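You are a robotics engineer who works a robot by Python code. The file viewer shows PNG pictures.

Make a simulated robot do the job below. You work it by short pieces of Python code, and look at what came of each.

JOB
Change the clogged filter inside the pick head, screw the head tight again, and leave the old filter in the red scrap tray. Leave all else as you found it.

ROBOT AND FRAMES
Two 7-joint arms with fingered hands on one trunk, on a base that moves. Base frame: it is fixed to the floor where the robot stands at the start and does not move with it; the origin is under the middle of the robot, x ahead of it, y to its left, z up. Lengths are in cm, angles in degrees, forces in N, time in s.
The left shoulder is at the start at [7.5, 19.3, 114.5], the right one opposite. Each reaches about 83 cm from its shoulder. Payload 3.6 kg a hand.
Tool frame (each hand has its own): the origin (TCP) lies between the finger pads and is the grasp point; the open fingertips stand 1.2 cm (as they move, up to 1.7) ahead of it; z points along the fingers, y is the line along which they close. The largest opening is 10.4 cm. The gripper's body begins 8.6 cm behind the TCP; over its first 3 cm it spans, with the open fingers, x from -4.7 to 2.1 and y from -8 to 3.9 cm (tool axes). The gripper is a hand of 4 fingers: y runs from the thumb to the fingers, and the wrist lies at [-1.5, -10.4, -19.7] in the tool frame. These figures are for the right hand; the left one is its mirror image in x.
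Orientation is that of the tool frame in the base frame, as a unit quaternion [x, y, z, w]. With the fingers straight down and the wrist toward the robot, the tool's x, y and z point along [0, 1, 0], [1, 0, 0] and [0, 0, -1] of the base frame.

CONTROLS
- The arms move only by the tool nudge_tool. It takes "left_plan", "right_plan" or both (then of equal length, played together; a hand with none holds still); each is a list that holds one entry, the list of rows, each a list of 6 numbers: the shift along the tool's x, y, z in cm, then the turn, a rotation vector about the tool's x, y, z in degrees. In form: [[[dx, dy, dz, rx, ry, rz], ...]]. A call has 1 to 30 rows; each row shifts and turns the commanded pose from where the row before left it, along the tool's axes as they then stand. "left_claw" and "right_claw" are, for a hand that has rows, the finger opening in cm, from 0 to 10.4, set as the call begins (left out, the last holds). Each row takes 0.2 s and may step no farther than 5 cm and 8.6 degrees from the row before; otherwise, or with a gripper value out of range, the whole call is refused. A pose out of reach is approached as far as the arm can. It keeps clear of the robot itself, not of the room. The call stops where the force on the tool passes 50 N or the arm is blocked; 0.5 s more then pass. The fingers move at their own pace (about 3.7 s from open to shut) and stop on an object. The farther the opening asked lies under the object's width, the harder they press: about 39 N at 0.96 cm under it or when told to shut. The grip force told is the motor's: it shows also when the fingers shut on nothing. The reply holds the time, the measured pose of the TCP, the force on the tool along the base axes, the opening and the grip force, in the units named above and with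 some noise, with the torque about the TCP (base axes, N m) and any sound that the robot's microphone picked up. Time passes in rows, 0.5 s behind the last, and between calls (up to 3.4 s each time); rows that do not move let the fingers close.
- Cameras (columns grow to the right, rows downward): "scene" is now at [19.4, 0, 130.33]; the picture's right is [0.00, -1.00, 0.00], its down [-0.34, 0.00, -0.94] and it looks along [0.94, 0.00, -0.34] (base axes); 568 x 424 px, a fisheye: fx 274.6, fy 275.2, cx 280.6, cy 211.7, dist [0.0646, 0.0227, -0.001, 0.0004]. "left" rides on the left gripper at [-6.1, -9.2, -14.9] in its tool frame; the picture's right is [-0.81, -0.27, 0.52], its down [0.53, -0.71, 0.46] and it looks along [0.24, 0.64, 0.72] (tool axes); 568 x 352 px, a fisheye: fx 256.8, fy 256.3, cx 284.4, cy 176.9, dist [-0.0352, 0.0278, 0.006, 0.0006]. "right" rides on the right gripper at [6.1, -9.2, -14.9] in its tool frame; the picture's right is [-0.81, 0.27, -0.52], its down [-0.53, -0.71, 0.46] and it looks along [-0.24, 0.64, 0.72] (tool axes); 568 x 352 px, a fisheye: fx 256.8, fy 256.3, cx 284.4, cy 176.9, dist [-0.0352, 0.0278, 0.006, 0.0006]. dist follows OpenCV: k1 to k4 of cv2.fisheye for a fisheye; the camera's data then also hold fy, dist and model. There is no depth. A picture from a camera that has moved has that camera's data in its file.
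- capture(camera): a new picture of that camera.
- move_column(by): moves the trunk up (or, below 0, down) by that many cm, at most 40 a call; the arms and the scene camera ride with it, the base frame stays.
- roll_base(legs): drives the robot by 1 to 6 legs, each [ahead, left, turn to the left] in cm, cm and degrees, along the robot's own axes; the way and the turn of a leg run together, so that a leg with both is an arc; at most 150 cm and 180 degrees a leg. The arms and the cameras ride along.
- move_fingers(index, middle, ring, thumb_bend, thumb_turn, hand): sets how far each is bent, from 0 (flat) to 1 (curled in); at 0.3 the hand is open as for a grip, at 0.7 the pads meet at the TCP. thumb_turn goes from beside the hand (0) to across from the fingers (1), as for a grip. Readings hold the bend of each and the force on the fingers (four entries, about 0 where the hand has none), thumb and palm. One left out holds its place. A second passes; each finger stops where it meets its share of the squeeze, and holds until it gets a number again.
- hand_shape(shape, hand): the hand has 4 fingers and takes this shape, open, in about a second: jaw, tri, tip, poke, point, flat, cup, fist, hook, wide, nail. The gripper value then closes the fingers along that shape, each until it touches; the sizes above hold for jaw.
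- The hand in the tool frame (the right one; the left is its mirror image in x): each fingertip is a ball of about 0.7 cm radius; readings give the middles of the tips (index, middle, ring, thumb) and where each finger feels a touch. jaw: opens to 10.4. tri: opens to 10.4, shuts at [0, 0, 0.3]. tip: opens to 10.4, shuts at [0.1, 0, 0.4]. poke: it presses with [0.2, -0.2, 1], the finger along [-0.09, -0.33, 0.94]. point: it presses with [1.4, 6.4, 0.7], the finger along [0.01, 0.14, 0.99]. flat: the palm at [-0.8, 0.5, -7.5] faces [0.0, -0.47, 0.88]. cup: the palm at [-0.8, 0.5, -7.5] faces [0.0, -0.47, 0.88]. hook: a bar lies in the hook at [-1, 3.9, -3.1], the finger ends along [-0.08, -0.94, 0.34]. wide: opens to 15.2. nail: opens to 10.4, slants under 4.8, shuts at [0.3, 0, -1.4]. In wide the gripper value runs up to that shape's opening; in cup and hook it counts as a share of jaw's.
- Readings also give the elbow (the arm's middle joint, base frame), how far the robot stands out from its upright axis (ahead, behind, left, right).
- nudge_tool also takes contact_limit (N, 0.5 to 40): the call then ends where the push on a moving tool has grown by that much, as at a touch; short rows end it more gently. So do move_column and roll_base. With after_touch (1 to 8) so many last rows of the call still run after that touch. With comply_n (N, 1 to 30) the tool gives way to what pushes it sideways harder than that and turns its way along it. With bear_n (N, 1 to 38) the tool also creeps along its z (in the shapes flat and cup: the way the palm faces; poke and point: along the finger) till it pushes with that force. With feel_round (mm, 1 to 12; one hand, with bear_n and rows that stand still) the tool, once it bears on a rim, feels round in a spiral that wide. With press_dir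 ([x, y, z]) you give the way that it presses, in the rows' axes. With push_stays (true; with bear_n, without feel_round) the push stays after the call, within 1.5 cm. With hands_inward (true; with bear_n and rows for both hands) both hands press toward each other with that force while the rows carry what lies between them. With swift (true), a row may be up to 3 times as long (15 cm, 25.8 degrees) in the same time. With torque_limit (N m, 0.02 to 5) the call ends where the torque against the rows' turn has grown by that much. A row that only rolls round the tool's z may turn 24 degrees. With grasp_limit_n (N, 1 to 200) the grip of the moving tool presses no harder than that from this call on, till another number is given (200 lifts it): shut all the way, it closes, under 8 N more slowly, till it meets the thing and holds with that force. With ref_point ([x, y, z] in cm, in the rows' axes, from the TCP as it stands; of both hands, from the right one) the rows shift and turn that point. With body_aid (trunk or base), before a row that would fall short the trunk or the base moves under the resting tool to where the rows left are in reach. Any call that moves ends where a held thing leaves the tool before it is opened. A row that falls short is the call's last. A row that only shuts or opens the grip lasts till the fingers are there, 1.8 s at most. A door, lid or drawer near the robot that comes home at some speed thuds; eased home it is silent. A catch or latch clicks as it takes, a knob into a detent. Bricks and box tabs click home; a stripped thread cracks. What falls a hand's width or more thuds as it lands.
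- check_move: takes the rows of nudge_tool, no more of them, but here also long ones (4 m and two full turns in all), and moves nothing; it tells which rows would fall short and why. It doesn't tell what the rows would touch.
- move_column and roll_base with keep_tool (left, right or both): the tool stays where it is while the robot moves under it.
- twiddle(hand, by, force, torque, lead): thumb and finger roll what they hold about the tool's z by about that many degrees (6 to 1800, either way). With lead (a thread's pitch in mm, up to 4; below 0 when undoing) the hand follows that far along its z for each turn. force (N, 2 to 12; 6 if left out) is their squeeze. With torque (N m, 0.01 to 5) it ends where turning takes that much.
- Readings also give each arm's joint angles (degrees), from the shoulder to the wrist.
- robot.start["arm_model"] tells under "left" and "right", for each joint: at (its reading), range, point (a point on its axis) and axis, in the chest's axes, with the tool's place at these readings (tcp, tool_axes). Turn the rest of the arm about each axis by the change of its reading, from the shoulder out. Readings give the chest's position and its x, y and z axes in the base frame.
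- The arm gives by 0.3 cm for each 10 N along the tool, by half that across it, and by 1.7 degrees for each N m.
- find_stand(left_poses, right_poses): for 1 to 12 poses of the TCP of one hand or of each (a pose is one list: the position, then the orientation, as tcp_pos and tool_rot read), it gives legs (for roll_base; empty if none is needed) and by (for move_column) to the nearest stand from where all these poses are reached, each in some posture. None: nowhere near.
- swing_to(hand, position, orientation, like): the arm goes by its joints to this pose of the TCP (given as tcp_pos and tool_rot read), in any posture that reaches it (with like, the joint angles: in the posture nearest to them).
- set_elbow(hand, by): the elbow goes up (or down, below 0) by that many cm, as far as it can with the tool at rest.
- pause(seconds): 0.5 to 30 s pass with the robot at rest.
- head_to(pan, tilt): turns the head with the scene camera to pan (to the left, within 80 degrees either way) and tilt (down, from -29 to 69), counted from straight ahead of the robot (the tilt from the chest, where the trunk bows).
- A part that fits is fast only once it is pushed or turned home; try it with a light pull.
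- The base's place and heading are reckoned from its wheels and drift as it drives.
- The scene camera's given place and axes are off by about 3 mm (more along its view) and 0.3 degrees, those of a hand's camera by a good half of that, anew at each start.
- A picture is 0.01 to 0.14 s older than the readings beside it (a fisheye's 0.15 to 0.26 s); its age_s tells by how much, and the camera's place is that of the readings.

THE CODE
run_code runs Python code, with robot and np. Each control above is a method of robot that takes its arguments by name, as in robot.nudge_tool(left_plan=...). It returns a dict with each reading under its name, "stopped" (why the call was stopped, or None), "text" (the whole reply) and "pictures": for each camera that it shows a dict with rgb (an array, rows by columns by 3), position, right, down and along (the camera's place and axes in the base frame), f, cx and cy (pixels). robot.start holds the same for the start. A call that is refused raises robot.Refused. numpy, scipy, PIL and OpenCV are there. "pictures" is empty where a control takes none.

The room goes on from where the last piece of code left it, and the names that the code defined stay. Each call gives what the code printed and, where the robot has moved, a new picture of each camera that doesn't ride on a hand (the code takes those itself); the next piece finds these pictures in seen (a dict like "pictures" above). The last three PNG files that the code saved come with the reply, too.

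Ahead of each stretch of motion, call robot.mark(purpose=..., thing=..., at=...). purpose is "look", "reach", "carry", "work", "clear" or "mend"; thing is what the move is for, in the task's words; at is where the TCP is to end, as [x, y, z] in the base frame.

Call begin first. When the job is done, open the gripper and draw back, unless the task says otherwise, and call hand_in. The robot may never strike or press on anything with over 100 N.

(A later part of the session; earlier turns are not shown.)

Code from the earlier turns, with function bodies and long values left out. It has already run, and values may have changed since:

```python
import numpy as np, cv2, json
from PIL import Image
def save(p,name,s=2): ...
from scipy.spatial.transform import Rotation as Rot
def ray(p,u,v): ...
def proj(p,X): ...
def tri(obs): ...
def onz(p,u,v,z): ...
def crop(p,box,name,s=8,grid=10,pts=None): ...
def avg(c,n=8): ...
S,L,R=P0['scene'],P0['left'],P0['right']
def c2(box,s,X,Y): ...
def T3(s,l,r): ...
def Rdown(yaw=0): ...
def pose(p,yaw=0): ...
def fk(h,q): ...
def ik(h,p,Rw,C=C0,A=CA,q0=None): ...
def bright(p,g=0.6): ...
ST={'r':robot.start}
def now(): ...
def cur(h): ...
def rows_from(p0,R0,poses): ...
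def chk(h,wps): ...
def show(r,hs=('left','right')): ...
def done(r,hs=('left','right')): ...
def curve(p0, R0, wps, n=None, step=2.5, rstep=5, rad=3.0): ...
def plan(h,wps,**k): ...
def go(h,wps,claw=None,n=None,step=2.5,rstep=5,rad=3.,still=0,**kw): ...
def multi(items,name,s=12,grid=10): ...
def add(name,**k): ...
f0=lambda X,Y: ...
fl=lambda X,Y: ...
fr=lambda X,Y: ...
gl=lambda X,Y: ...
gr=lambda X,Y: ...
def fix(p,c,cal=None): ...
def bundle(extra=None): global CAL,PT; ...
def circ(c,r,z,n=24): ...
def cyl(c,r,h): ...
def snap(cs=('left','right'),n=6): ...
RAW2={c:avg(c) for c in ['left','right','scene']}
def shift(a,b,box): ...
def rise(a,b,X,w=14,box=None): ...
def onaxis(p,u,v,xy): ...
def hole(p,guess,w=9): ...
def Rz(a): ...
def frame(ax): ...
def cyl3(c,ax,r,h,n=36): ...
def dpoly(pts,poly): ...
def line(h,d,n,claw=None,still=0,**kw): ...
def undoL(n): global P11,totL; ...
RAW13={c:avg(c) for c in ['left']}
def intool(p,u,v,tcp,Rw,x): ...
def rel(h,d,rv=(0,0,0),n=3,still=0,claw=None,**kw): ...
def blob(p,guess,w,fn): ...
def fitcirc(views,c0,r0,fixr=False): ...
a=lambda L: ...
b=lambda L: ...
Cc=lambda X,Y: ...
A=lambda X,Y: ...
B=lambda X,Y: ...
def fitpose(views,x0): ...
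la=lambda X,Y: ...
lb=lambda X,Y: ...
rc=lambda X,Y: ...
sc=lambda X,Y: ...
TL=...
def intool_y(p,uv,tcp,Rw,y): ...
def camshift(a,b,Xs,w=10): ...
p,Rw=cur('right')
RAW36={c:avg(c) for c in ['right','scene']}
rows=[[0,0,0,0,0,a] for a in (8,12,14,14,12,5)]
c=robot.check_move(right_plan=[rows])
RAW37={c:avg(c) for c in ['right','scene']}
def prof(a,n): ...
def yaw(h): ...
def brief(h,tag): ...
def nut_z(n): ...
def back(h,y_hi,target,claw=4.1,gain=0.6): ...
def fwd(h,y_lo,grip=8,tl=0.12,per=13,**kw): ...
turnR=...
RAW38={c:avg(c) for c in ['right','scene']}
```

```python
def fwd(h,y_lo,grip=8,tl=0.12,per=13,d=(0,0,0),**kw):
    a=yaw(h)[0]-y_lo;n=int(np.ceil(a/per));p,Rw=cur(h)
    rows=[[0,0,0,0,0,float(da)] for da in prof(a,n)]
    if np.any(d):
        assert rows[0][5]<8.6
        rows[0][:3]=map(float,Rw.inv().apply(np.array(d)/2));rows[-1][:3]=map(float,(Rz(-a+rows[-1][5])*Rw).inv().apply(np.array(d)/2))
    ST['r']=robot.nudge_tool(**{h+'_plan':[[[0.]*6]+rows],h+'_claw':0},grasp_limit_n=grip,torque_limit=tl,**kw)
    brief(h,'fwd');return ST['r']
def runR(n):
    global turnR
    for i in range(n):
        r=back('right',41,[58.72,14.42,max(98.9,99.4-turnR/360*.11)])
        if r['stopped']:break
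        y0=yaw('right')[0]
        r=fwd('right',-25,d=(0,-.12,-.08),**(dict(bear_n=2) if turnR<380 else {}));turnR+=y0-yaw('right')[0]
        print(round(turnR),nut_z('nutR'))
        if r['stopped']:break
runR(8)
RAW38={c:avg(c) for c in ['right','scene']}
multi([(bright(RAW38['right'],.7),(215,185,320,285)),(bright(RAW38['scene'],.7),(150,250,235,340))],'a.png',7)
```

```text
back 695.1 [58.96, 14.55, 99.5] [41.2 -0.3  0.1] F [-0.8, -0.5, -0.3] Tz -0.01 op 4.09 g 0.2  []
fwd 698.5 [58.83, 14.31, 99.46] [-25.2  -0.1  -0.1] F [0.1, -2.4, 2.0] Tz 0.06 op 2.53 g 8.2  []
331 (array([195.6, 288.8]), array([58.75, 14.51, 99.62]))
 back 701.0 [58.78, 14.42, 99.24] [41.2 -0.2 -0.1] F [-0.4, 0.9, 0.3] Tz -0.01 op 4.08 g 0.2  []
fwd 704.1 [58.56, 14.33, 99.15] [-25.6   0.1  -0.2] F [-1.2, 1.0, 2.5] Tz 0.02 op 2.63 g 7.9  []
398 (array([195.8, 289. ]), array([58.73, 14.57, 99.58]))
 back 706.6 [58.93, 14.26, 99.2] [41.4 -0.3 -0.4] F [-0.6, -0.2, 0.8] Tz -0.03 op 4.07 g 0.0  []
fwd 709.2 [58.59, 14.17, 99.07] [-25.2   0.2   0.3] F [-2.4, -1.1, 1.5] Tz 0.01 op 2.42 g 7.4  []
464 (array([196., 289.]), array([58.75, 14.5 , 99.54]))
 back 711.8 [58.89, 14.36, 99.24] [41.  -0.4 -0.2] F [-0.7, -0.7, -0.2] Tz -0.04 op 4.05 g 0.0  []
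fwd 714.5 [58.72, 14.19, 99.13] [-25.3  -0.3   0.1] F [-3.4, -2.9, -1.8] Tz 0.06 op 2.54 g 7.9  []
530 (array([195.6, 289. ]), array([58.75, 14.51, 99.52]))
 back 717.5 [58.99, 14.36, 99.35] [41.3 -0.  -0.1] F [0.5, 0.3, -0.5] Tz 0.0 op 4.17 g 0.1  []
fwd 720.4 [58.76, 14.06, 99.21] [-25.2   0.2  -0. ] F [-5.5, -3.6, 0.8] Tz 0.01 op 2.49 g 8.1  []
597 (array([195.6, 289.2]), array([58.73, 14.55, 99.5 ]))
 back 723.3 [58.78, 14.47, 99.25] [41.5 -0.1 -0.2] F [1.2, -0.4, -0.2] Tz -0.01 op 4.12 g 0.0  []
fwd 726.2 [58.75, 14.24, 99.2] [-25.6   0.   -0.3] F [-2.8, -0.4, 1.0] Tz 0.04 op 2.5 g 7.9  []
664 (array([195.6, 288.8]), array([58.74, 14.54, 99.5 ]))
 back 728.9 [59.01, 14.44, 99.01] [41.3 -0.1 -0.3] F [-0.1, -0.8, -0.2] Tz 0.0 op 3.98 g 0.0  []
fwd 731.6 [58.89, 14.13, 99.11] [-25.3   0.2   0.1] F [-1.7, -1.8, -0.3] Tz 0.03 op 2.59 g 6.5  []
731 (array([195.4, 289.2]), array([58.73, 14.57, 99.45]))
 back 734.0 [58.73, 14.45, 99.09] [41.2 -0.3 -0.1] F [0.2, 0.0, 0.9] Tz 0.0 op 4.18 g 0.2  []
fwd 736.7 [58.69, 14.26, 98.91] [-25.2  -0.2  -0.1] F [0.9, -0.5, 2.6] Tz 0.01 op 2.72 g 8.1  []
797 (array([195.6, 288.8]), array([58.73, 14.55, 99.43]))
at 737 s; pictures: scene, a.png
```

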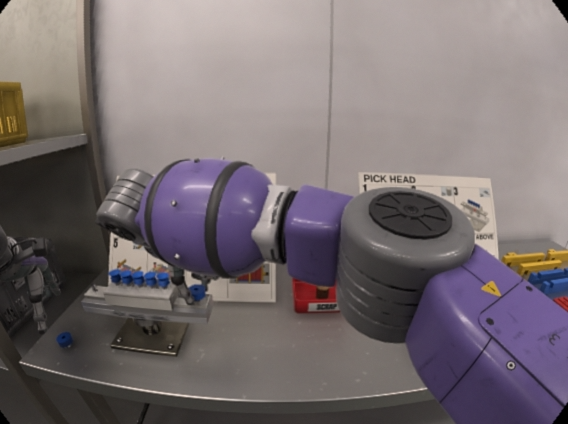

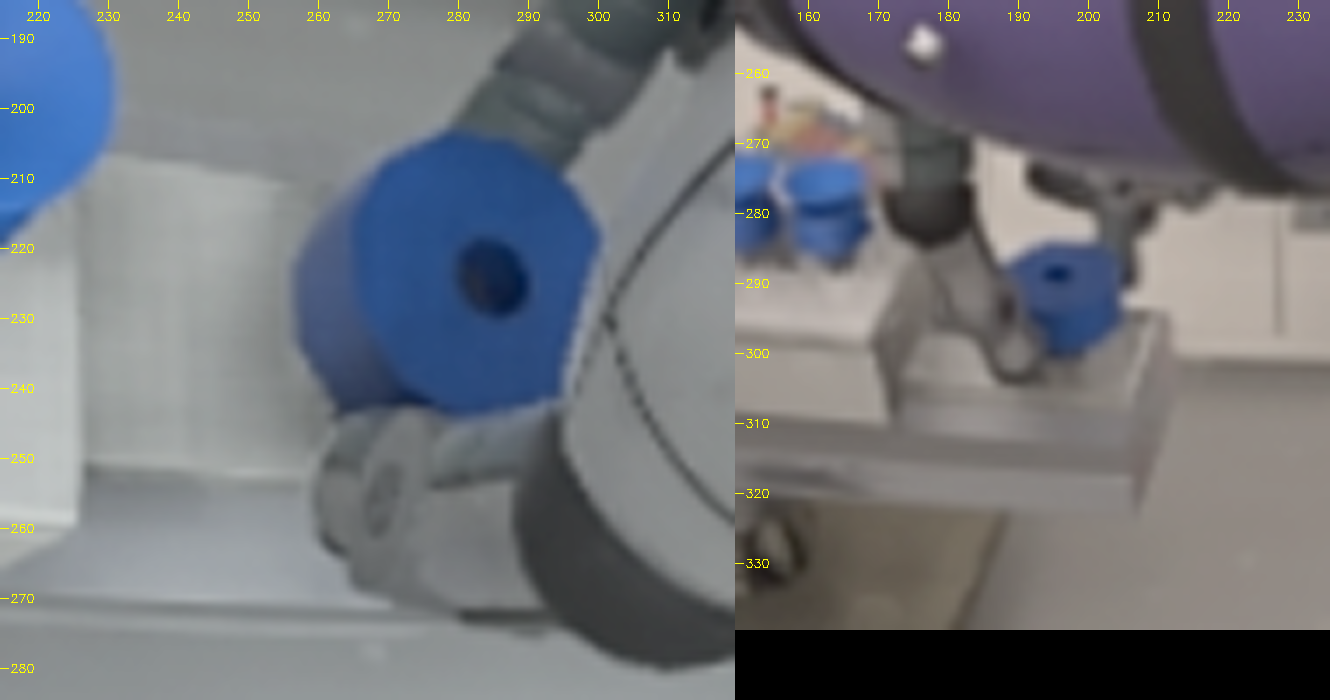

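```python
def runR(n):
    global turnR
    for i in range(n):
        r=back('right',41,[58.62,14.42,max(98.85,99.3-turnR/360*.125)],gain=.5)
        if r['stopped']:break
        y0=yaw('right')[0]
        r=fwd('right',-25,d=(0,-.1,-.04),grip=9);turnR+=y0-yaw('right')[0]
        print(round(turnR),nut_z('nutR'))
        if r['stopped']:break
runR(13)
RAW38={c:avg(c) for c in ['right','scene']}
multi([(bright(RAW38['right'],.7),(215,185,320,285)),(bright(RAW38['scene'],.7),(150,250,235,340))],'a.png',7)
print(ST['r']['chest position'],ST['r']['right_joint angles'])
```

```text
back 739.1 [58.74, 14.25, 98.94] [41.3  0.  -0.3] F [-0.7, -0.1, -0.1] Tz 0.01 op 4.18 g 0.1  []
fwd 741.9 [58.69, 14.22, 98.94] [-25.4   0.    0.2] F [0.8, -0.9, 0.5] Tz 0.01 op 2.48 g 8.7  []
864 (array([195.6, 288.8]), array([58.74, 14.53, 99.42]))
 back 745.0 [58.52, 14.54, 98.95] [41.2 -0.  -0.1] F [0.0, 0.1, 0.0] Tz 0.0 op 4.01 g 0.0  []
fwd 748.4 [58.66, 14.38, 99.02] [-24.5   0.2  -0. ] F [-0.5, 0.5, 0.0] Tz 0.05 op 2.53 g 4.0  []
929 (array([195.6, 289.2]), array([58.72, 14.57, 99.39]))
 back 751.2 [58.69, 14.38, 98.99] [40.4 -0.  -0.4] F [-0.6, -0.5, 0.1] Tz 0.0 op 4.02 g 0.0  []
fwd 753.8 [58.68, 14.38, 98.94] [-25.    0.2  -0. ] F [-2.4, 0.2, 0.1] Tz 0.04 op 2.41 g 8.8  []
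995 (array([195.6, 289.2]), array([58.73, 14.56, 99.39]))
 back 756.3 [58.73, 14.36, 98.97] [41.5 -0.2 -0.4] F [0.6, -0.6, 0.1] Tz -0.04 op 3.99 g 0.0  []
fwd 758.9 [58.59, 14.23, 98.99] [-25.4   0.2  -0.3] F [-1.4, 0.7, 0.2] Tz 0.01 op 2.27 g 9.7  []
1062 (array([196. , 289.8]), array([58.74, 14.52, 99.33]))
 back 761.5 [58.81, 14.26, 98.84] [41.2 -0.3 -0.1] F [0.5, 0.7, -1.2] Tz 0.03 op 3.94 g 0.0  []
fwd 764.2 [58.62, 14.3, 98.92] [-25.2  -0.1  -0.1] F [-2.9, -1.3, 0.9] Tz 0.02 op 2.36 g 8.5  []
1128 (array([195.8, 289.8]), array([58.74, 14.52, 99.33]))
 back 766.7 [58.57, 14.19, 98.74] [41.1 -0.4 -0.1] F [-0.2, 1.2, 0.8] Tz 0.01 op 3.98 g 0.0  []
fwd 769.3 [58.64, 14.24, 98.79] [-25.   -0.    0.3] F [-1.2, 1.7, -0.1] Tz 0.02 op 2.17 g 8.9  []
1194 (array([196. , 289.6]), array([58.74, 14.53, 99.36]))
 back 771.8 [58.73, 14.18, 98.92] [41.1 -0.  -0.4] F [-0.5, -0.2, 0.7] Tz 0.01 op 4.28 g 0.1  []
fwd 774.5 [58.56, 14.32, 98.81] [-25.1   0.2   0.1] F [-2.0, -0.8, 1.6] Tz 0.04 op 2.51 g 9.3  []
1260 (array([196.4, 289.8]), array([58.77, 14.46, 99.37]))
 back 777.0 [58.71, 14.22, 98.9] [41.2 -0.2 -0.3] F [-0.7, 0.0, -0.1] Tz 0.01 op 4.19 g 0.0  []
fwd 779.8 [58.55, 14.01, 98.8] [-25.4  -0.1  -0.1] F [-5.9, -2.5, 0.1] Tz 0.06 op 2.34 g 8.6  []
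1327 (array([196.4, 289.8]), array([58.78, 14.44, 99.34]))
 back 782.8 [58.94, 14.31, 98.99] [41.3  0.  -0.3] F [-0.3, -0.2, 0.5] Tz 0.0 op 4.27 g 0.1  []
fwd 785.7 [58.64, 14.17, 98.92] [-25.3   0.    0.2] F [-2.6, -0.4, -0.1] Tz 0.05 op 2.61 g 9.4  []
1394 (array([196.2, 290. ]), array([58.76, 14.47, 99.35]))
 back 788.2 [58.78, 14.15, 98.82] [41.5 -0.2 -0.2] F [0.9, 0.1, -0.4] Tz 0.03 op 4.09 g 0.1  []
fwd 790.7 [58.63, 14.12, 98.77] [-25.3   0.    0.2] F [-4.3, -2.0, -0.2] Tz 0.01 op 2.61 g 8.7  []
1460 (array([196.2, 290. ]), array([58.76, 14.49, 99.37]))
 back 793.9 [58.84, 14.24, 99.04] [41.1 -0.1 -0.3] F [-0.3, 0.1, -0.4] Tz 0.03 op 4.05 g 0.0  []
fwd 796.5 [58.6, 14.19, 98.85] [-25.1   0.1   0.1] F [-3.2, -2.2, 1.7] Tz 0.05 op 2.47 g 9.2  []
1527 (array([196.4, 290. ]), array([58.77, 14.46, 99.36]))
 back 800.1 [58.79, 14.26, 98.8] [41.1 -0.1  0.2] F [0.0, 0.2, 0.2] Tz 0.0 op 4.03 g 0.2  []
fwd 803.1 [58.77, 14.25, 98.81] [-24.7  -0.   -0.2] F [-0.6, 0.4, 0.1] Tz 0.17 op 2.55 g 8.9 stopped in row 7 (right hand): the torque grew by the amount asked; the commanded pose is now the measured one []
1592 (array([194.6, 289.6]), array([58.67, 14.7 , 99.31]))
[5.94, -0.07, 114.45] [130.1, -13.5, -93.8, 58.6, -115.7, 93.9, -84.7]
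at 803 s; pictures: scene, a.png
```

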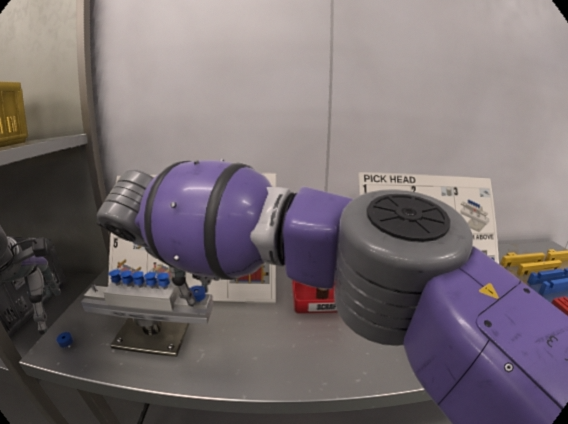

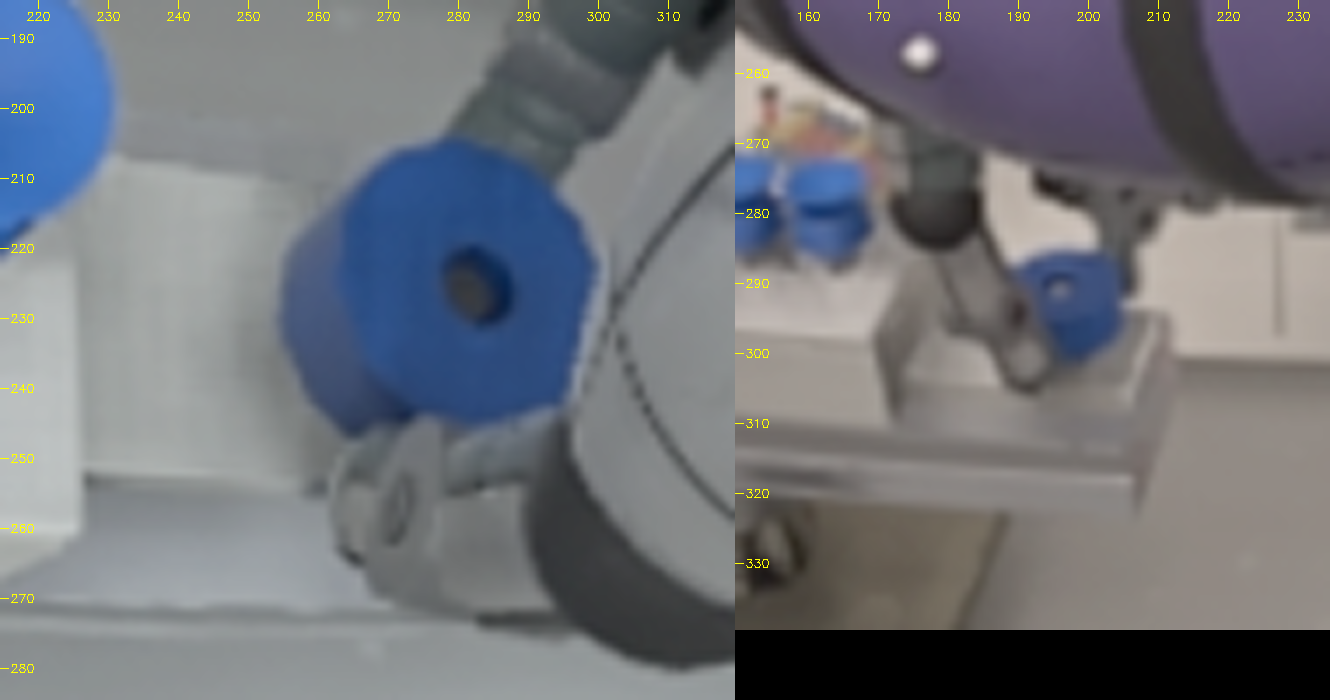

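```python
r=back('right',30,[58.62,14.35,98.85],gain=.5)
r=line('right',[0,0,0],1,claw=0,still=2,grasp_limit_n=24)
Ta=avg('right');ya=yaw('right')[0]
r=done(robot.nudge_tool(right_plan=[[[0,0,0,0,0,2.5]]*20],torque_limit=0.4),('right',))
Tb=avg('right');yb=yaw('right')[0]
def topview(p,c,z,half=2.6,N=420):
    g=np.linspace(half,-half,N);X,Y=np.meshgrid(g,g,indexing='ij')
    uv=proj(p,np.stack([c[0]+X.ravel(),c[1]+Y.ravel(),np.full(N*N,z)],1)).reshape(N,N,2).astype(np.float32)
    return cv2.remap(bright(p,.6)['rgb'],uv[...,0],uv[...,1],cv2.INTER_CUBIC)
Image.fromarray(np.hstack([topview(fix(q,'right'),PT['nutR'],99.3) for q in (RAW2['right'],Ta,Tb)])).save('a.png')
print(ya,yb)
```

```text
back 805.4 [58.77, 14.29, 98.77] [30.2 -0.2 -0. ] F [0.3, -0.3, 0.0] Tz -0.01 op 4.19 g 0.0  []
t 807.3 stopped None
right [58.65, 14.4, 98.73] ypr [29.7 -0.1  0.1] F [-0.2, -0.2, -0.1] T [-0.01, 0.01, 0.01] open 2.25 grip 23.9 ff [22.0, 0.1, 0.0, 0.0, 22.4, 0.1] tips [[-0.06, 1.83, 0.38], [-0.89, -0.44, -5.45], [-2.47, -0.72, -6.28], [-0.05, -2.0, 0.23]] q [127.1, 4.4, -89.7, 76.3, -110.4, 65.5, -132.4] elb [38.77, -18.69, 116.94]
   left_mean force : [0.05, 0.1, 0.05]
   right_mean force : [0.39, -0.38, 0.01]
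   right_touch : [[-0.05, 1.38, 0.42], None, None, [-0.01, -1.49, 0.35]]
   right joints allow a turn about the tool's z of : [60.0, -20.0]
t 813.8 stopped stopped in row 16 (right hand): the torque grew by the amount asked; the commanded pose is now the measured one
right [58.67, 14.35, 98.71] ypr [-5.7  0.2 -0.1] F [-0.3, -0.1, -1.0] T [0.01, 0.02, 0.37] open 2.19 grip 23.9 ff [23.5, 0.0, 0.0, 0.0, 24.0, 0.0] tips [[-0.06, 1.83, 0.38], [-0.83, -0.3, -5.82], [-2.56, -0.37, -6.49], [-0.2, -1.93, 0.21]] q [130.2, -5.7, -93.5, 69.7, -116.0, 83.9, -97.0] elb [38.09, -13.21, 118.6]
   right_touch : [[-0.07, 1.42, 0.31], None, None, [-0.08, -1.61, 0.23]]
   right joints allow a turn about the tool's z of : [30.0, -60.0]
   stopped in row 16 (right hand) : the torque grew by the amount asked; the commanded pose is now the measured one
29.742749783959248 -5.676431402823828
at 814 s; pictures: scene, a.png
```

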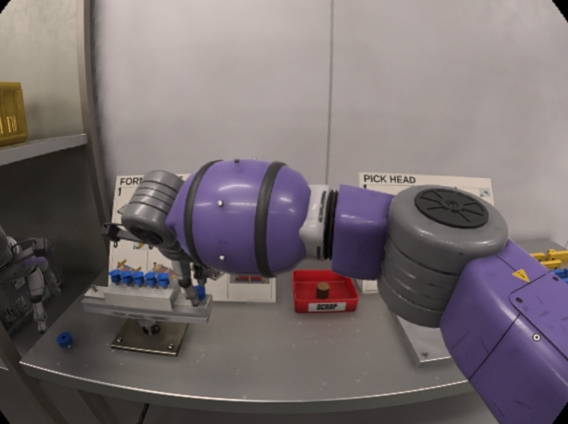

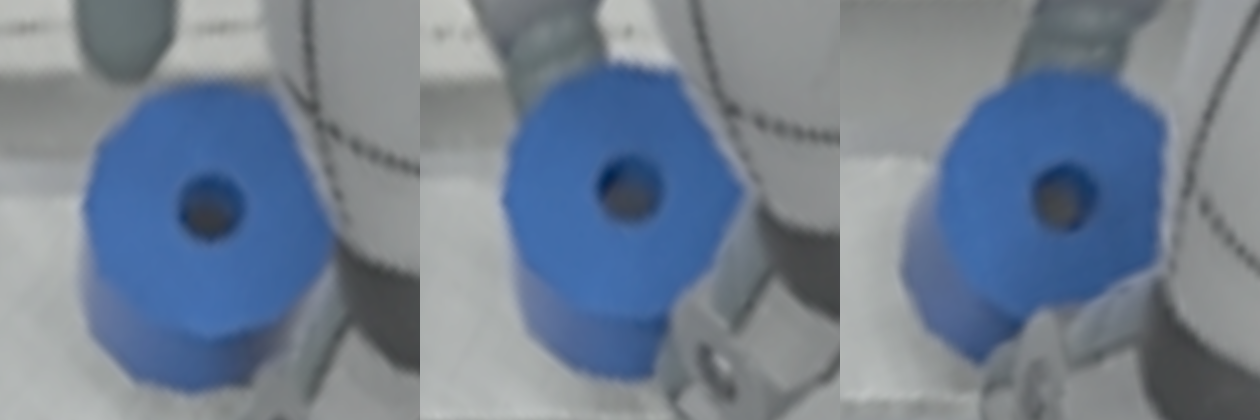

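```python
robot.mark(purpose='clear',thing='right thumb nut',at=[52,2,107])
r=line('right',[0,0,0],1,claw=5.0)
p,Rw=cur('right')
if r['right_opening']>4:
    r=go('right',[(p+[0,0,6],Rdown(0)),([52,2,107],Rdown(30))],rad=3.5,claw=8)
    robot.mark(purpose='reach',thing='left thumb nut',at=list(TL))
    r=done(robot.hand_shape(shape='tip',hand='left'),('left',))
    p,Rw=cur('left')
    r=go('left',[(p+(TL-p)*[.5,.5,1]+[0,0,.1],Rdown(30))],n=12,claw=4.9,still=2)
RAW39={c:avg(c) for c in ['left','right','scene']};F39={c:fix(RAW39[c],c) for c in RAW39}
multi([(bright(RAW13['left'],.6),(240,175,330,285)),(bright(RAW39['left'],.6),(240,175,330,285))],'a.png',7)
save(RAW39['right'],'right.png')
print(hole(RAW13['left'],(281.5,226)),hole(RAW39['left'],(281.5,226)))
```

```text
t 815.2 stopped None
right [58.67, 14.35, 98.73] ypr [-6.5  0.2 -0.1] F [0.1, 0.4, 0.3] T [0.0, 0.01, 0.01] open 4.99 grip 0.0 ff [0.0, 0.1, 0.0, 0.1, 0.0, 0.0] tips [[-0.02, 3.25, 0.42], [-0.86, -0.43, -4.83], [-2.47, -0.76, -5.63], [-0.07, -3.3, 0.31]] q [130.3, -6.0, -93.5, 69.3, -115.9, 84.3, -96.5] elb [37.78, -12.95, 118.4]
   left_mean force : [0.01, 0.01, -0.11]
   right_mean force : [-0.26, -0.33, 0.16]
   right joints allow a turn about the tool's z of : [30.0, -60.0]
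t 818.1 stopped None
right [51.93, 2.08, 106.99] ypr [30.2  0.1  0.1] F [0.0, -0.7, 0.1] T [0.01, -0.01, -0.01] open 7.98 grip 0.1 ff [0.1, 0.0, 0.0, 0.0, 0.0, 0.0] tips [[0.0, 4.7, 0.35], [-0.95, -0.41, -4.68], [-2.47, -0.76, -5.63], [-0.12, -4.83, 0.37]] q [133.1, 28.8, -82.6, 105.5, -102.9, 75.1, -130.1] elb [35.31, -31.78, 121.28]
   right joints allow a turn about the tool's z of : [140.0, -30.0]
t 819.0 stopped None
left [51.21, 42.72, 97.64] ypr [29.9  0.1  0.1] F [0.0, 0.0, 0.9] T [0.02, 0.03, -0.02] open 10.3 grip 0.1 ff [0.0, 0.0, 0.0, 0.1, 0.1, 0.0] tips [[-0.05, 5.79, 0.27], [0.84, -0.4, -4.31], [2.47, -0.73, -5.21], [0.01, -5.93, 0.19]] q [136.9, 81.5, -102.5, 109.5, 61.8, -74.0, 61.4] elb [14.97, 49.47, 115.61]
t 821.9 stopped None
left [51.48, 42.64, 89.8] ypr [29.9  0.1  0.1] F [0.1, 0.5, 0.5] T [-0.01, -0.01, -0.04] open 4.85 grip 0.1 ff [0.0, 0.0, 0.1, 0.0, 0.0, 0.0] tips [[0.01, 3.03, 0.35], [0.94, -0.39, -4.72], [2.52, -0.64, -5.5], [-0.02, -3.36, 0.25]] q [126.6, 80.7, -106.0, 109.0, 53.2, -63.8, 69.2] elb [15.47, 49.57, 114.35]
   left_mean force : [0.0, 0.59, -0.35]
   right_mean force : [0.15, -0.01, 0.12]
   left joints allow a turn about the tool's z of : [160.0, -140.0]
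[281.5 226. ] [282.17391304 225.36956522]
at 822 s; pictures: scene, a.png, right.png
```

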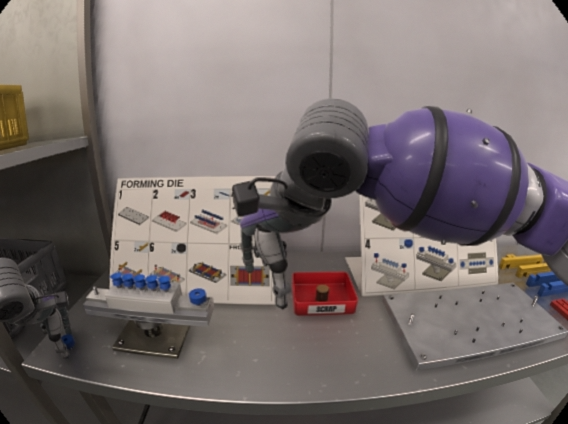

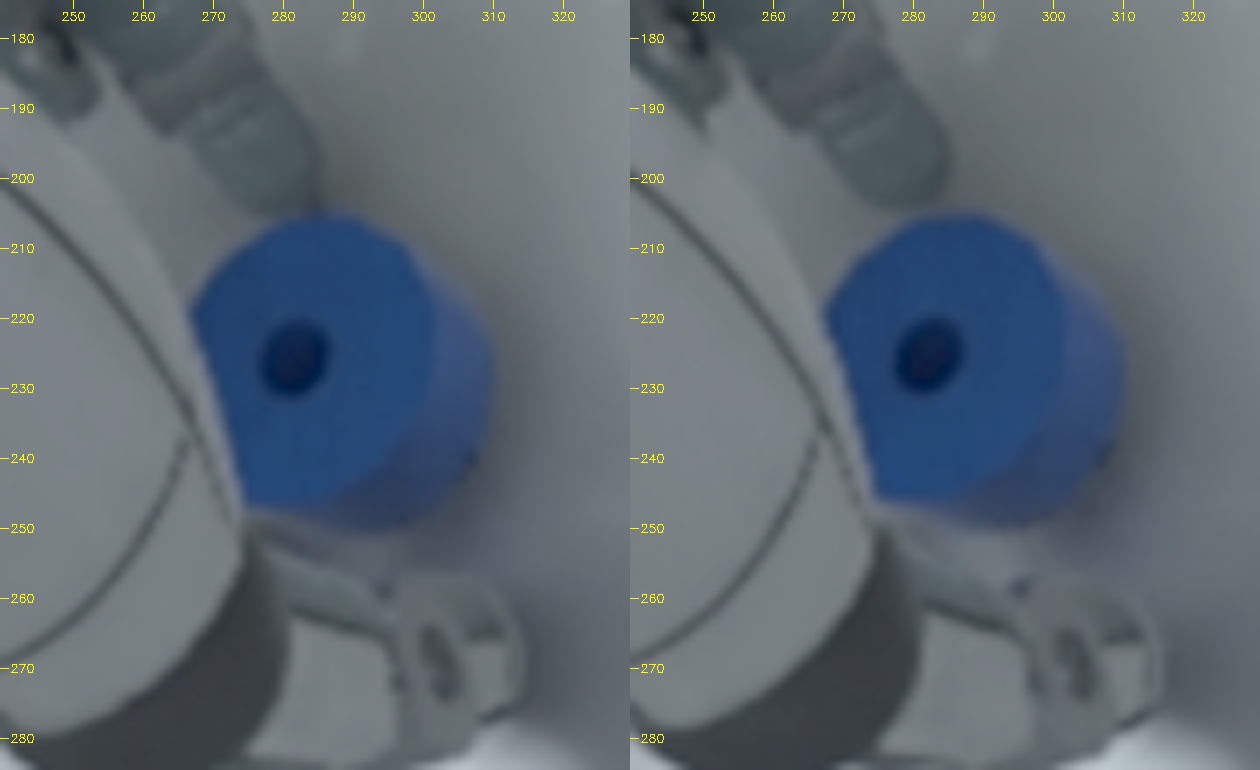

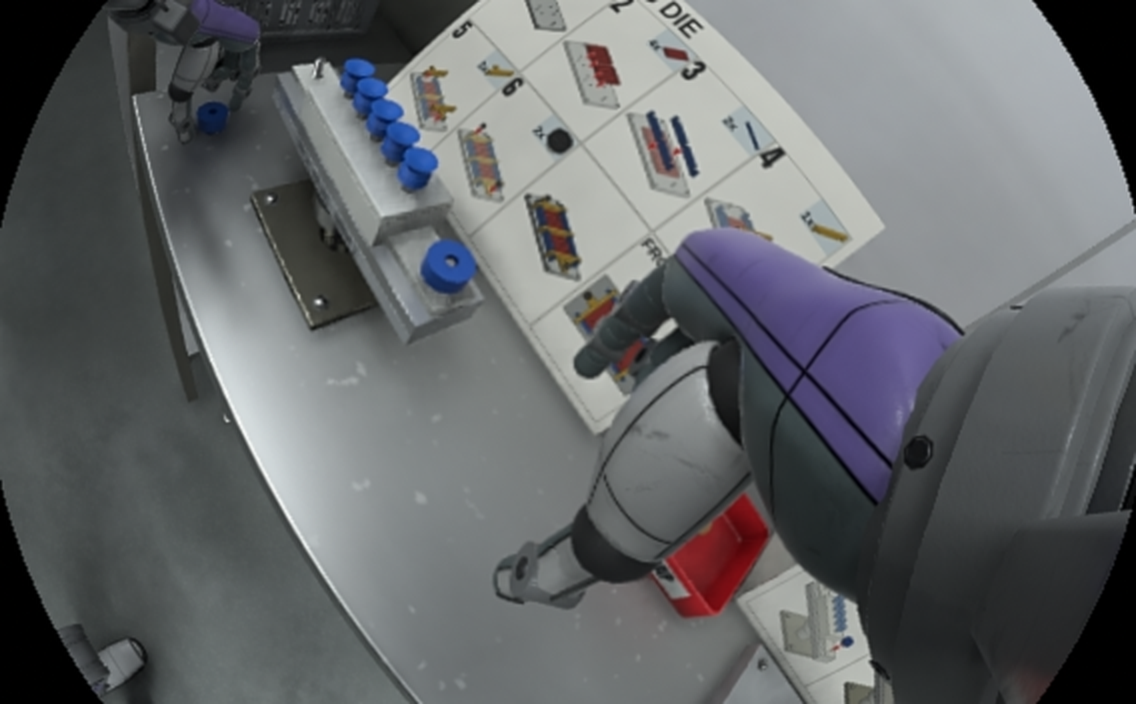

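```python
r=rel('left',[.1,.12,-.24],n=2,claw=3.9)
r=line('left',[0,0,0],1,claw=0,still=2,grasp_limit_n=7)
RAW40={c:avg(c) for c in ['left']}
if r['left_grasp_force']>4 and r['left_opening']>2:
    p,Rw=cur('left');SL=np.array([58.72,36.52,101.4])
    wps=[(p+[0,0,13.5],Rw),(SL+[0,0,3],Rw),(SL,Rw)]
    c=chk('left',wps)
    if 'every row' in c['text']:
        robot.mark(purpose='carry',thing='left thumb nut, onto its stud',at=[58.7,36.5,99.4])
        r=go('left',wps,rad=4,step=2.5,still=2)
RAW41={c:avg(c) for c in ['left','right','scene']};F41={c:fix(RAW41[c],c) for c in RAW41}
multi([(bright(RAW40['left'],.6),(255,185,335,285)),(bright(RAW41['left'],.6),(255,185,375,285))],'a.png',7)
multi([(bright(RAW41['scene'],.6),(65,255,125,315)),(bright(RAW41['right'],.6),(130,0,190,60))],'b.png',12)
multi([(bright(RAW39['scene'],.6),(65,255,125,315)),(bright(RAW39['right'],.6),(130,0,190,60))],'c.png',12)
```

```text
t 822.8 stopped None
left [51.58, 42.84, 89.55] ypr [29.9  0.1  0.1] F [-0.5, -0.5, -0.4] T [-0.04, -0.01, 0.01] open 3.57 grip 0.1 ff [0.0, 0.0, 0.0, 0.0, 0.1, 0.0] tips [[-0.07, 2.2, 0.36], [0.97, -0.41, -4.8], [2.55, -0.64, -5.57], [-0.08, -2.34, 0.2]] q [126.3, 80.6, -106.0, 108.4, 53.1, -63.3, 69.0] elb [15.58, 49.68, 114.09]
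   left joints allow a turn about the tool's z of : [150.0, -160.0]
t 824.5 stopped None
left [51.58, 42.84, 89.56] ypr [29.9  0.1  0.1] F [0.4, -0.1, 0.2] T [-0.01, 0.0, 0.05] open 2.57 grip 7.2 ff [6.0, 0.0, 0.0, 0.0, 6.1, 0.0] tips [[0.01, 2.0, 0.35], [0.99, -0.43, -5.35], [2.54, -0.76, -6.19], [-0.01, -1.96, 0.29]] q [126.3, 80.6, -106.0, 108.4, 53.1, -63.3, 69.0] elb [15.58, 49.68, 114.09]
   left_mean force : [0.12, 0.1, -0.09]
   left_touch : [[-0.04, 1.56, 0.38], None, None, [0.05, -1.42, 0.29]]
   right_mean force : [-0.02, -0.06, 0.08]
   left joints allow a turn about the tool's z of : [150.0, -160.0]
every row is in reach
left fingertips at the last pose, as now bent (base frame): [[60.5, 37.6, 100.9], [58.0, 37.2, 106.7], [56.9, 38.4, 107.5], [57.0, 35.6, 101.0]]
t 827.8 stopped None
left [58.79, 36.55, 101.24] ypr [29.8 -0.3 -0.1] F [0.2, 0.8, -0.7] T [-0.02, -0.04, 0.02] open 2.54 grip 7.2 ff [6.1, 0.0, 0.0, 0.0, 6.2, 0.0] tips [[0.01, 2.0, 0.35], [0.96, -0.33, -5.81], [2.45, -0.45, -6.58], [-0.01, -1.96, 0.29]] q [135.6, 63.9, -98.3, 97.4, 64.1, -78.1, 65.4] elb [23.56, 45.87, 118.19]
   left_mean force : [0.35, 0.23, -0.22]
   left_touch : [[-0.02, 1.47, 0.45], None, None, [0.0, -1.37, 0.21]]
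   right_mean force : [-0.3, -0.27, -0.31]
   left joints allow a turn about the tool's z of : [120.0, -110.0]
at 828 s; pictures: scene, a.png, b.png, c.png
```

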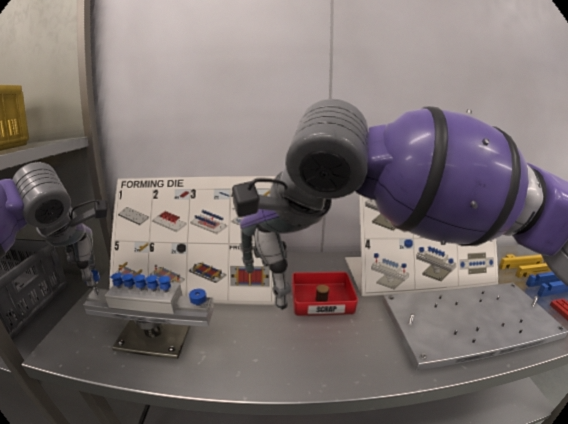

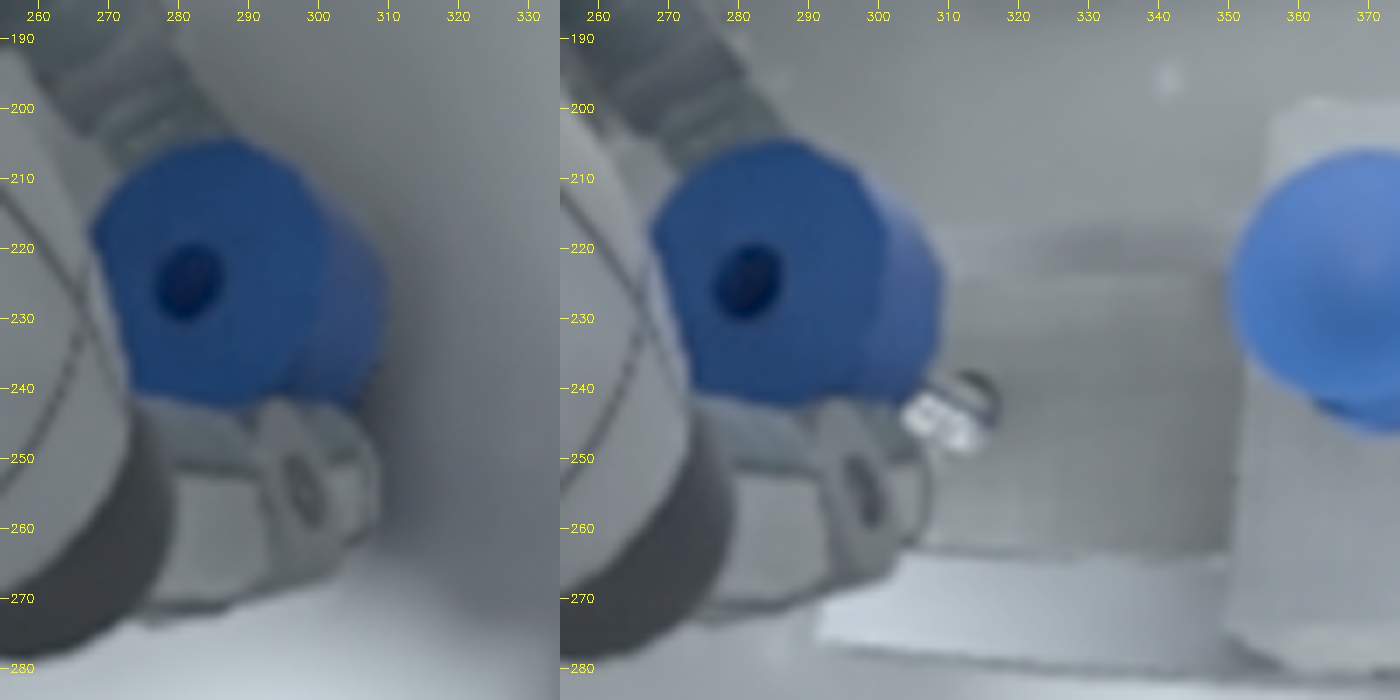

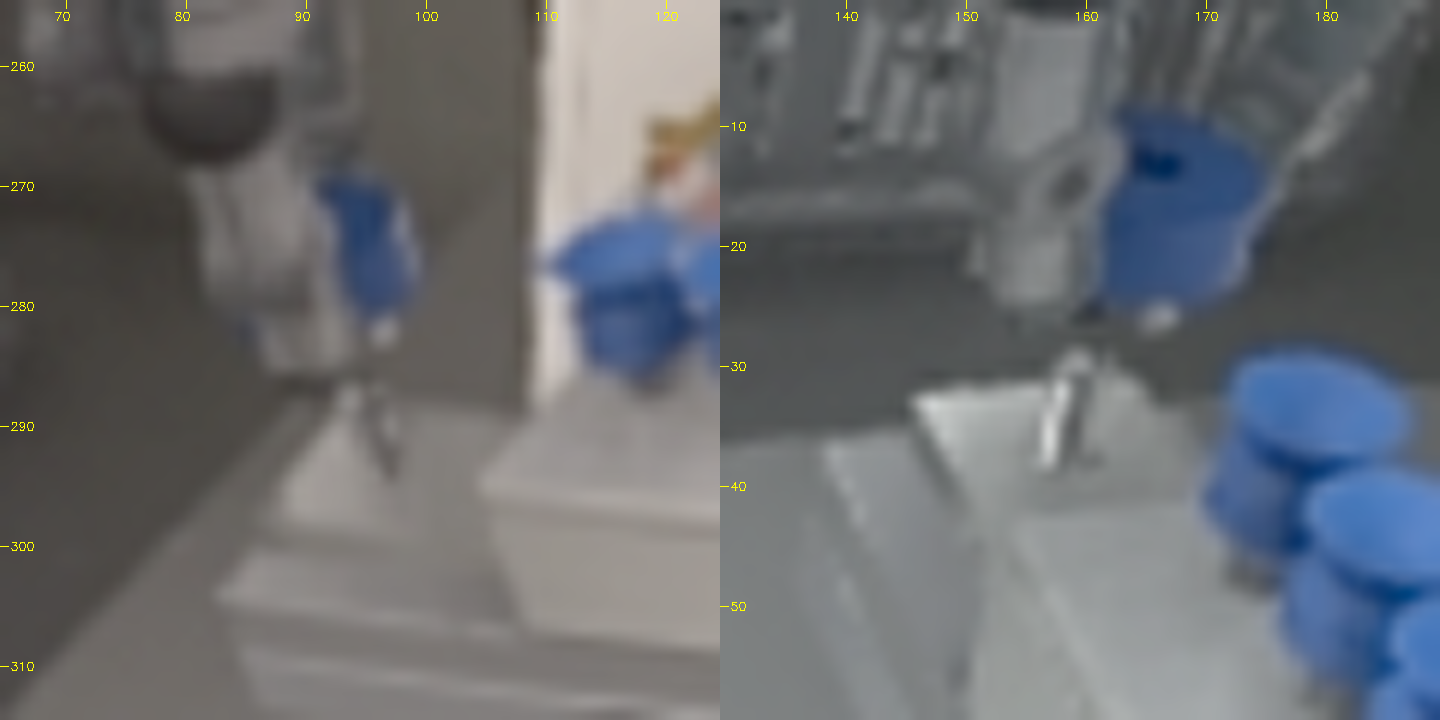

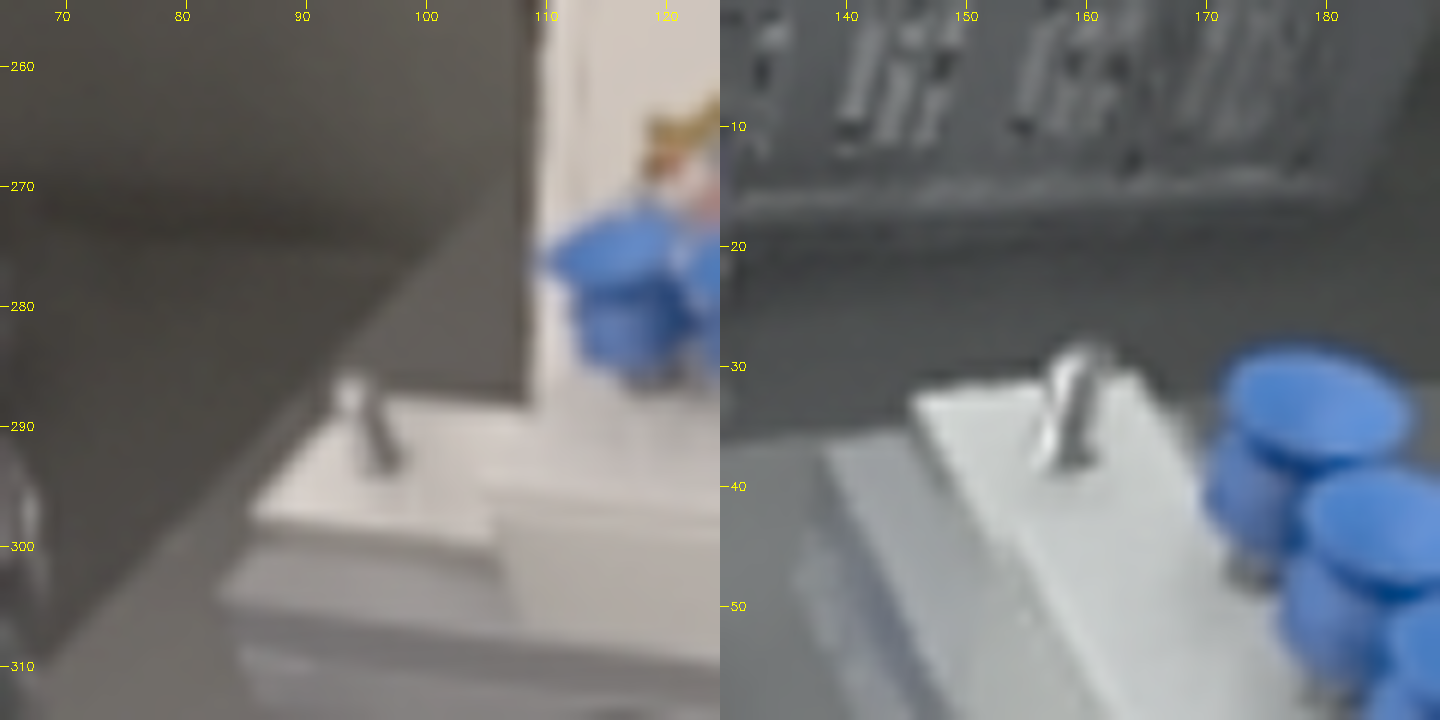

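```python
nt=tri([(F41['left'],*hole(F41['left'],(281.5,225))),(F41['right'],*c2((130,0),12,1158-720,164))])
sb=tri([(F41['left'],*c2((255,185),7,968-560,421)),(F41['right'],*c2((130,0),12,1060-720,457))])
print(nt,sb,'tip',onz(F41['right'],*c2((130,0),12,1088-720,355),sb[0][2]+1.9))
p,Rw=cur('left');print('nut by touch',(p+Rw.apply(intool_y(F41['left'],hole(F41['left'],(281.5,225)),p,Rw,0.05))).round(2),'stud foot',onz(F41['left'],*c2((255,185),7,968-560,421),97.03))
```

```text
(array([ 58.85,  36.7 , 101.93]), [0.1, 0.1]) (array([58.56, 36.42, 97.33]), [0.08, 0.08]) tip [58.48 36.11 99.23]
nut by touch [ 58.75  36.71 101.98] stud foot [58.57 36.62 97.03]
at 828 s; pictures: none, as the robot has not moved
```

```python
p,Rw=cur('left')
r=go('left',[(p+[-.22,-.19,-.3],Rw),(p+[-.22,-.19,-2.8],Rw)],n=13,rad=.2,contact_limit=3)
RAW42={c:avg(c) for c in ['left','right','scene']};F42={c:fix(RAW42[c],c) for c in RAW42}
multi([(bright(RAW42['left'],.6),(255,185,345,275)),(bright(RAW42['right'],.6),(130,0,190,60)),(bright(RAW42['scene'],.6),(65,255,125,315))],'a.png',7)
```

```text
t 830.5 stopped stopped in row 11 (left hand): the force on the tool changed by as much as was asked; the commanded pose now lies on the row's line, as far along as the tool got
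left [58.44, 36.46, 99.35] ypr [29.8 -0.3 -0.1] F [-0.6, -0.6, 1.1] T [-0.01, -0.02, 0.0] open 2.52 grip 6.5 ff [6.4, 0.1, 0.0, 0.1, 6.4, 0.1] tips [[0.01, 2.0, 0.35], [0.96, -0.33, -5.81], [2.45, -0.45, -6.58], [-0.01, -1.96, 0.29]] q [133.2, 64.5, -98.5, 98.8, 62.2, -76.6, 67.3] elb [23.18, 45.93, 117.51]
   left_touch : [[0.11, 1.49, 0.45], None, None, [-0.01, -1.5, 0.25]]
   left joints allow a turn about the tool's z of : [120.0, -110.0]
   stopped in row 11 (left hand) : the force on the tool changed by as much as was asked; the commanded pose now lies on the row's line, as far along as the tool got
at 830 s; pictures: scene, a.png
```

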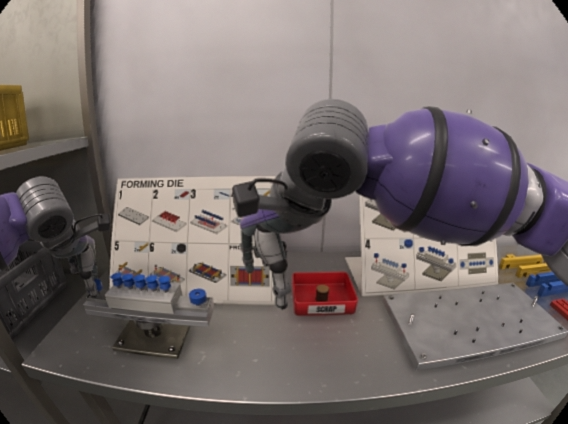

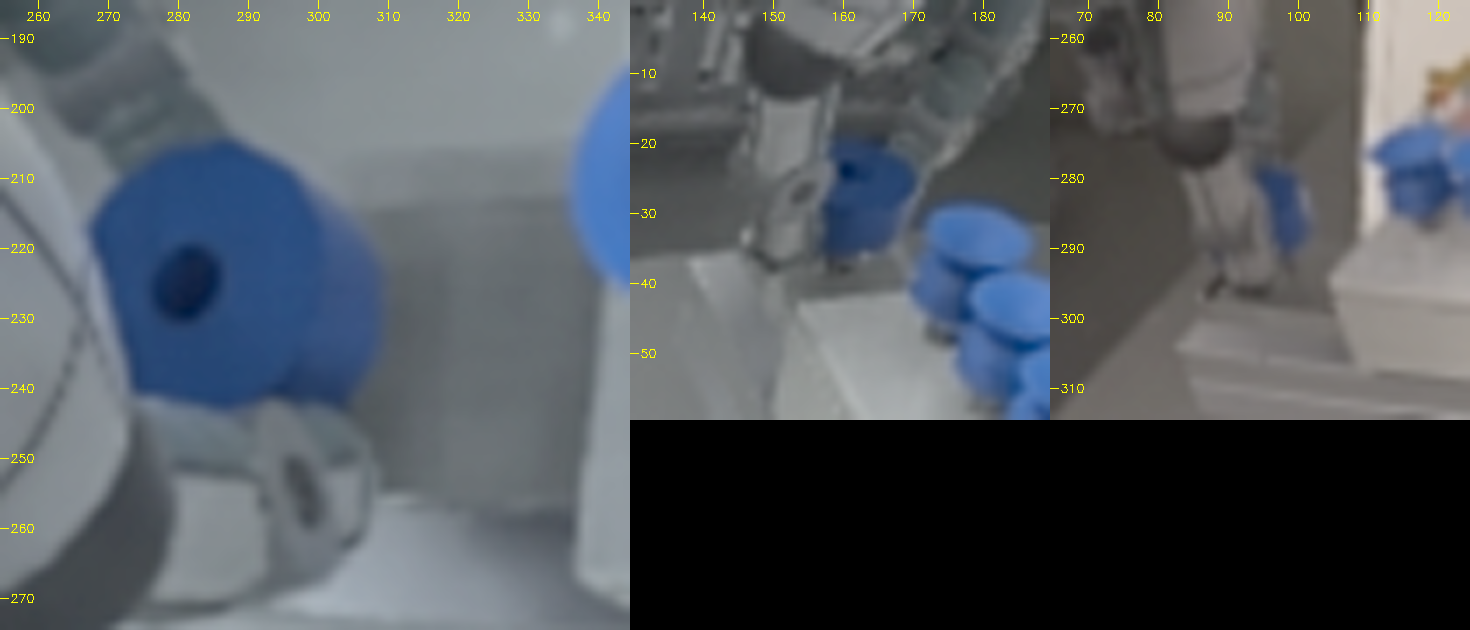

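```python
robot.mark(purpose='work',thing='left thumb nut, screwed tight',at=[58.5,36.45,98.8])
r=done(robot.nudge_tool(left_plan=[[[0,0,0,0,0,float(a)] for a in prof(60,5)]],bear_n=2,torque_limit=0.2),('left',))
turnL=60
def nutL_z():
    s=fix(avg('right',6),'right');u0,v0=160,25
    a=s['rgb'][12:42,148:172].astype(float);m=np.clip((a[...,2]-a[...,0]-12)/15,0,1);m[14:,21:]=0
    cols=m[:,9:15];return round(float(12+(cols.sum(1)*np.arange(30)).sum()/cols.sum()),2)
print(nut_z('nutL'),nutL_z())
def runL(n):
    global turnL
    for i in range(n):
        r=back('left',60,[58.5,36.45,max(98.75,99.25-turnL/360*.125)],gain=.5,claw=4.0)
        if r['stopped']:break
        y0=yaw('left')[0]
        r=fwd('left',-30,grip=9,per=14,**(dict(bear_n=2) if turnL<300 else dict(d=(0,0,-.05))));turnL+=y0-yaw('left')[0]
        print(round(turnL),nut_z('nutL'),nutL_z(),r['left_elbow'])
        if r['stopped'] or r['left_elbow'][1]>50:break
if not r['stopped']: runL(4)
RAW43={c:avg(c) for c in ['left','right','scene']}
multi([(bright(RAW43['left'],.6),(255,185,345,275)),(bright(RAW43['right'],.6),(130,0,190,60)),(bright(RAW43['scene'],.6),(65,255,125,315))],'a.png',7)
```

```text
t 831.9 stopped None
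left [58.39, 36.45, 99.31] ypr [-30.1   0.   -0.3] F [0.4, 2.8, 3.5] T [0.01, -0.01, 0.02] open 2.51 grip 7.2 ff [5.8, 0.0, 0.0, 0.0, 7.0, 0.0] tips [[0.01, 2.0, 0.35], [0.96, -0.33, -5.81], [2.45, -0.45, -6.58], [-0.01, -1.96, 0.29]] q [125.6, 68.0, -88.8, 82.0, 102.2, -61.2, -18.2] elb [21.75, 47.22, 115.69]
   left_touch : [[0.0, 1.47, 0.28], None, None, [0.0, -1.49, 0.33]]
   left joints allow a turn about the tool's z of : [60.0, -170.0]
(array([ 88.6, 278.6]), array([ 58.27,  36.93, 100.95])) 27.67
 back 834.8 [58.61, 36.33, 99.28] [60.2 -0.4 -0. ] F [-0.3, -0.2, -0.3] Tz -0.01 op 4.01 g 0.1  []
fwd 838.0 [58.64, 36.46, 99.15] [-30.2   0.2   0.1] F [-1.3, -0.1, 3.2] Tz 0.04 op 2.34 g 9.4  []
150 (array([ 88.6, 278.6]), array([ 58.28,  36.93, 101.02])) 27.94 [21.98, 47.12, 115.07]
 back 840.9 [58.43, 36.37, 99.12] [60.1  0.  -0.4] F [0.4, 0.3, 0.8] Tz -0.03 op 3.93 g 0.1  []
fwd 844.1 [58.51, 36.42, 98.9] [-30.   -0.3   0.1] F [-0.8, 2.3, 2.0] Tz 0.02 op 2.5 g 9.6  []
240 (array([ 88.6, 277.6]), array([ 58.33,  36.87, 101.05])) 28.03 [21.59, 47.19, 114.33]
 back 846.9 [58.41, 36.35, 99.19] [60.2 -0.1 -0.1] F [-0.5, -1.0, 0.2] Tz -0.02 op 3.82 g 0.0  []
fwd 850.1 [58.44, 36.35, 98.9] [-30.3  -0.4  -0.1] F [0.5, 3.3, 2.8] Tz 0.0 op 2.36 g 8.7  []
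331 (array([ 88.6, 278.6]), array([ 58.29,  36.91, 100.88])) 28.16 [22.16, 47.02, 113.52]
 back 853.2 [58.58, 36.55, 99.29] [60.  -0.1 -0.1] F [0.1, -0.2, 0.0] Tz -0.04 op 3.84 g 0.1  []
fwd 856.0 [58.65, 36.37, 98.99] [-30.2  -0.4   0.3] F [3.2, 0.5, -1.0] Tz 0.05 op 2.43 g 9.5  []
421 (array([ 88.6, 277.6]), array([ 58.37,  36.83, 101.03])) 28.21 [21.9, 47.06, 113.77]
at 856 s; pictures: scene, a.png
```

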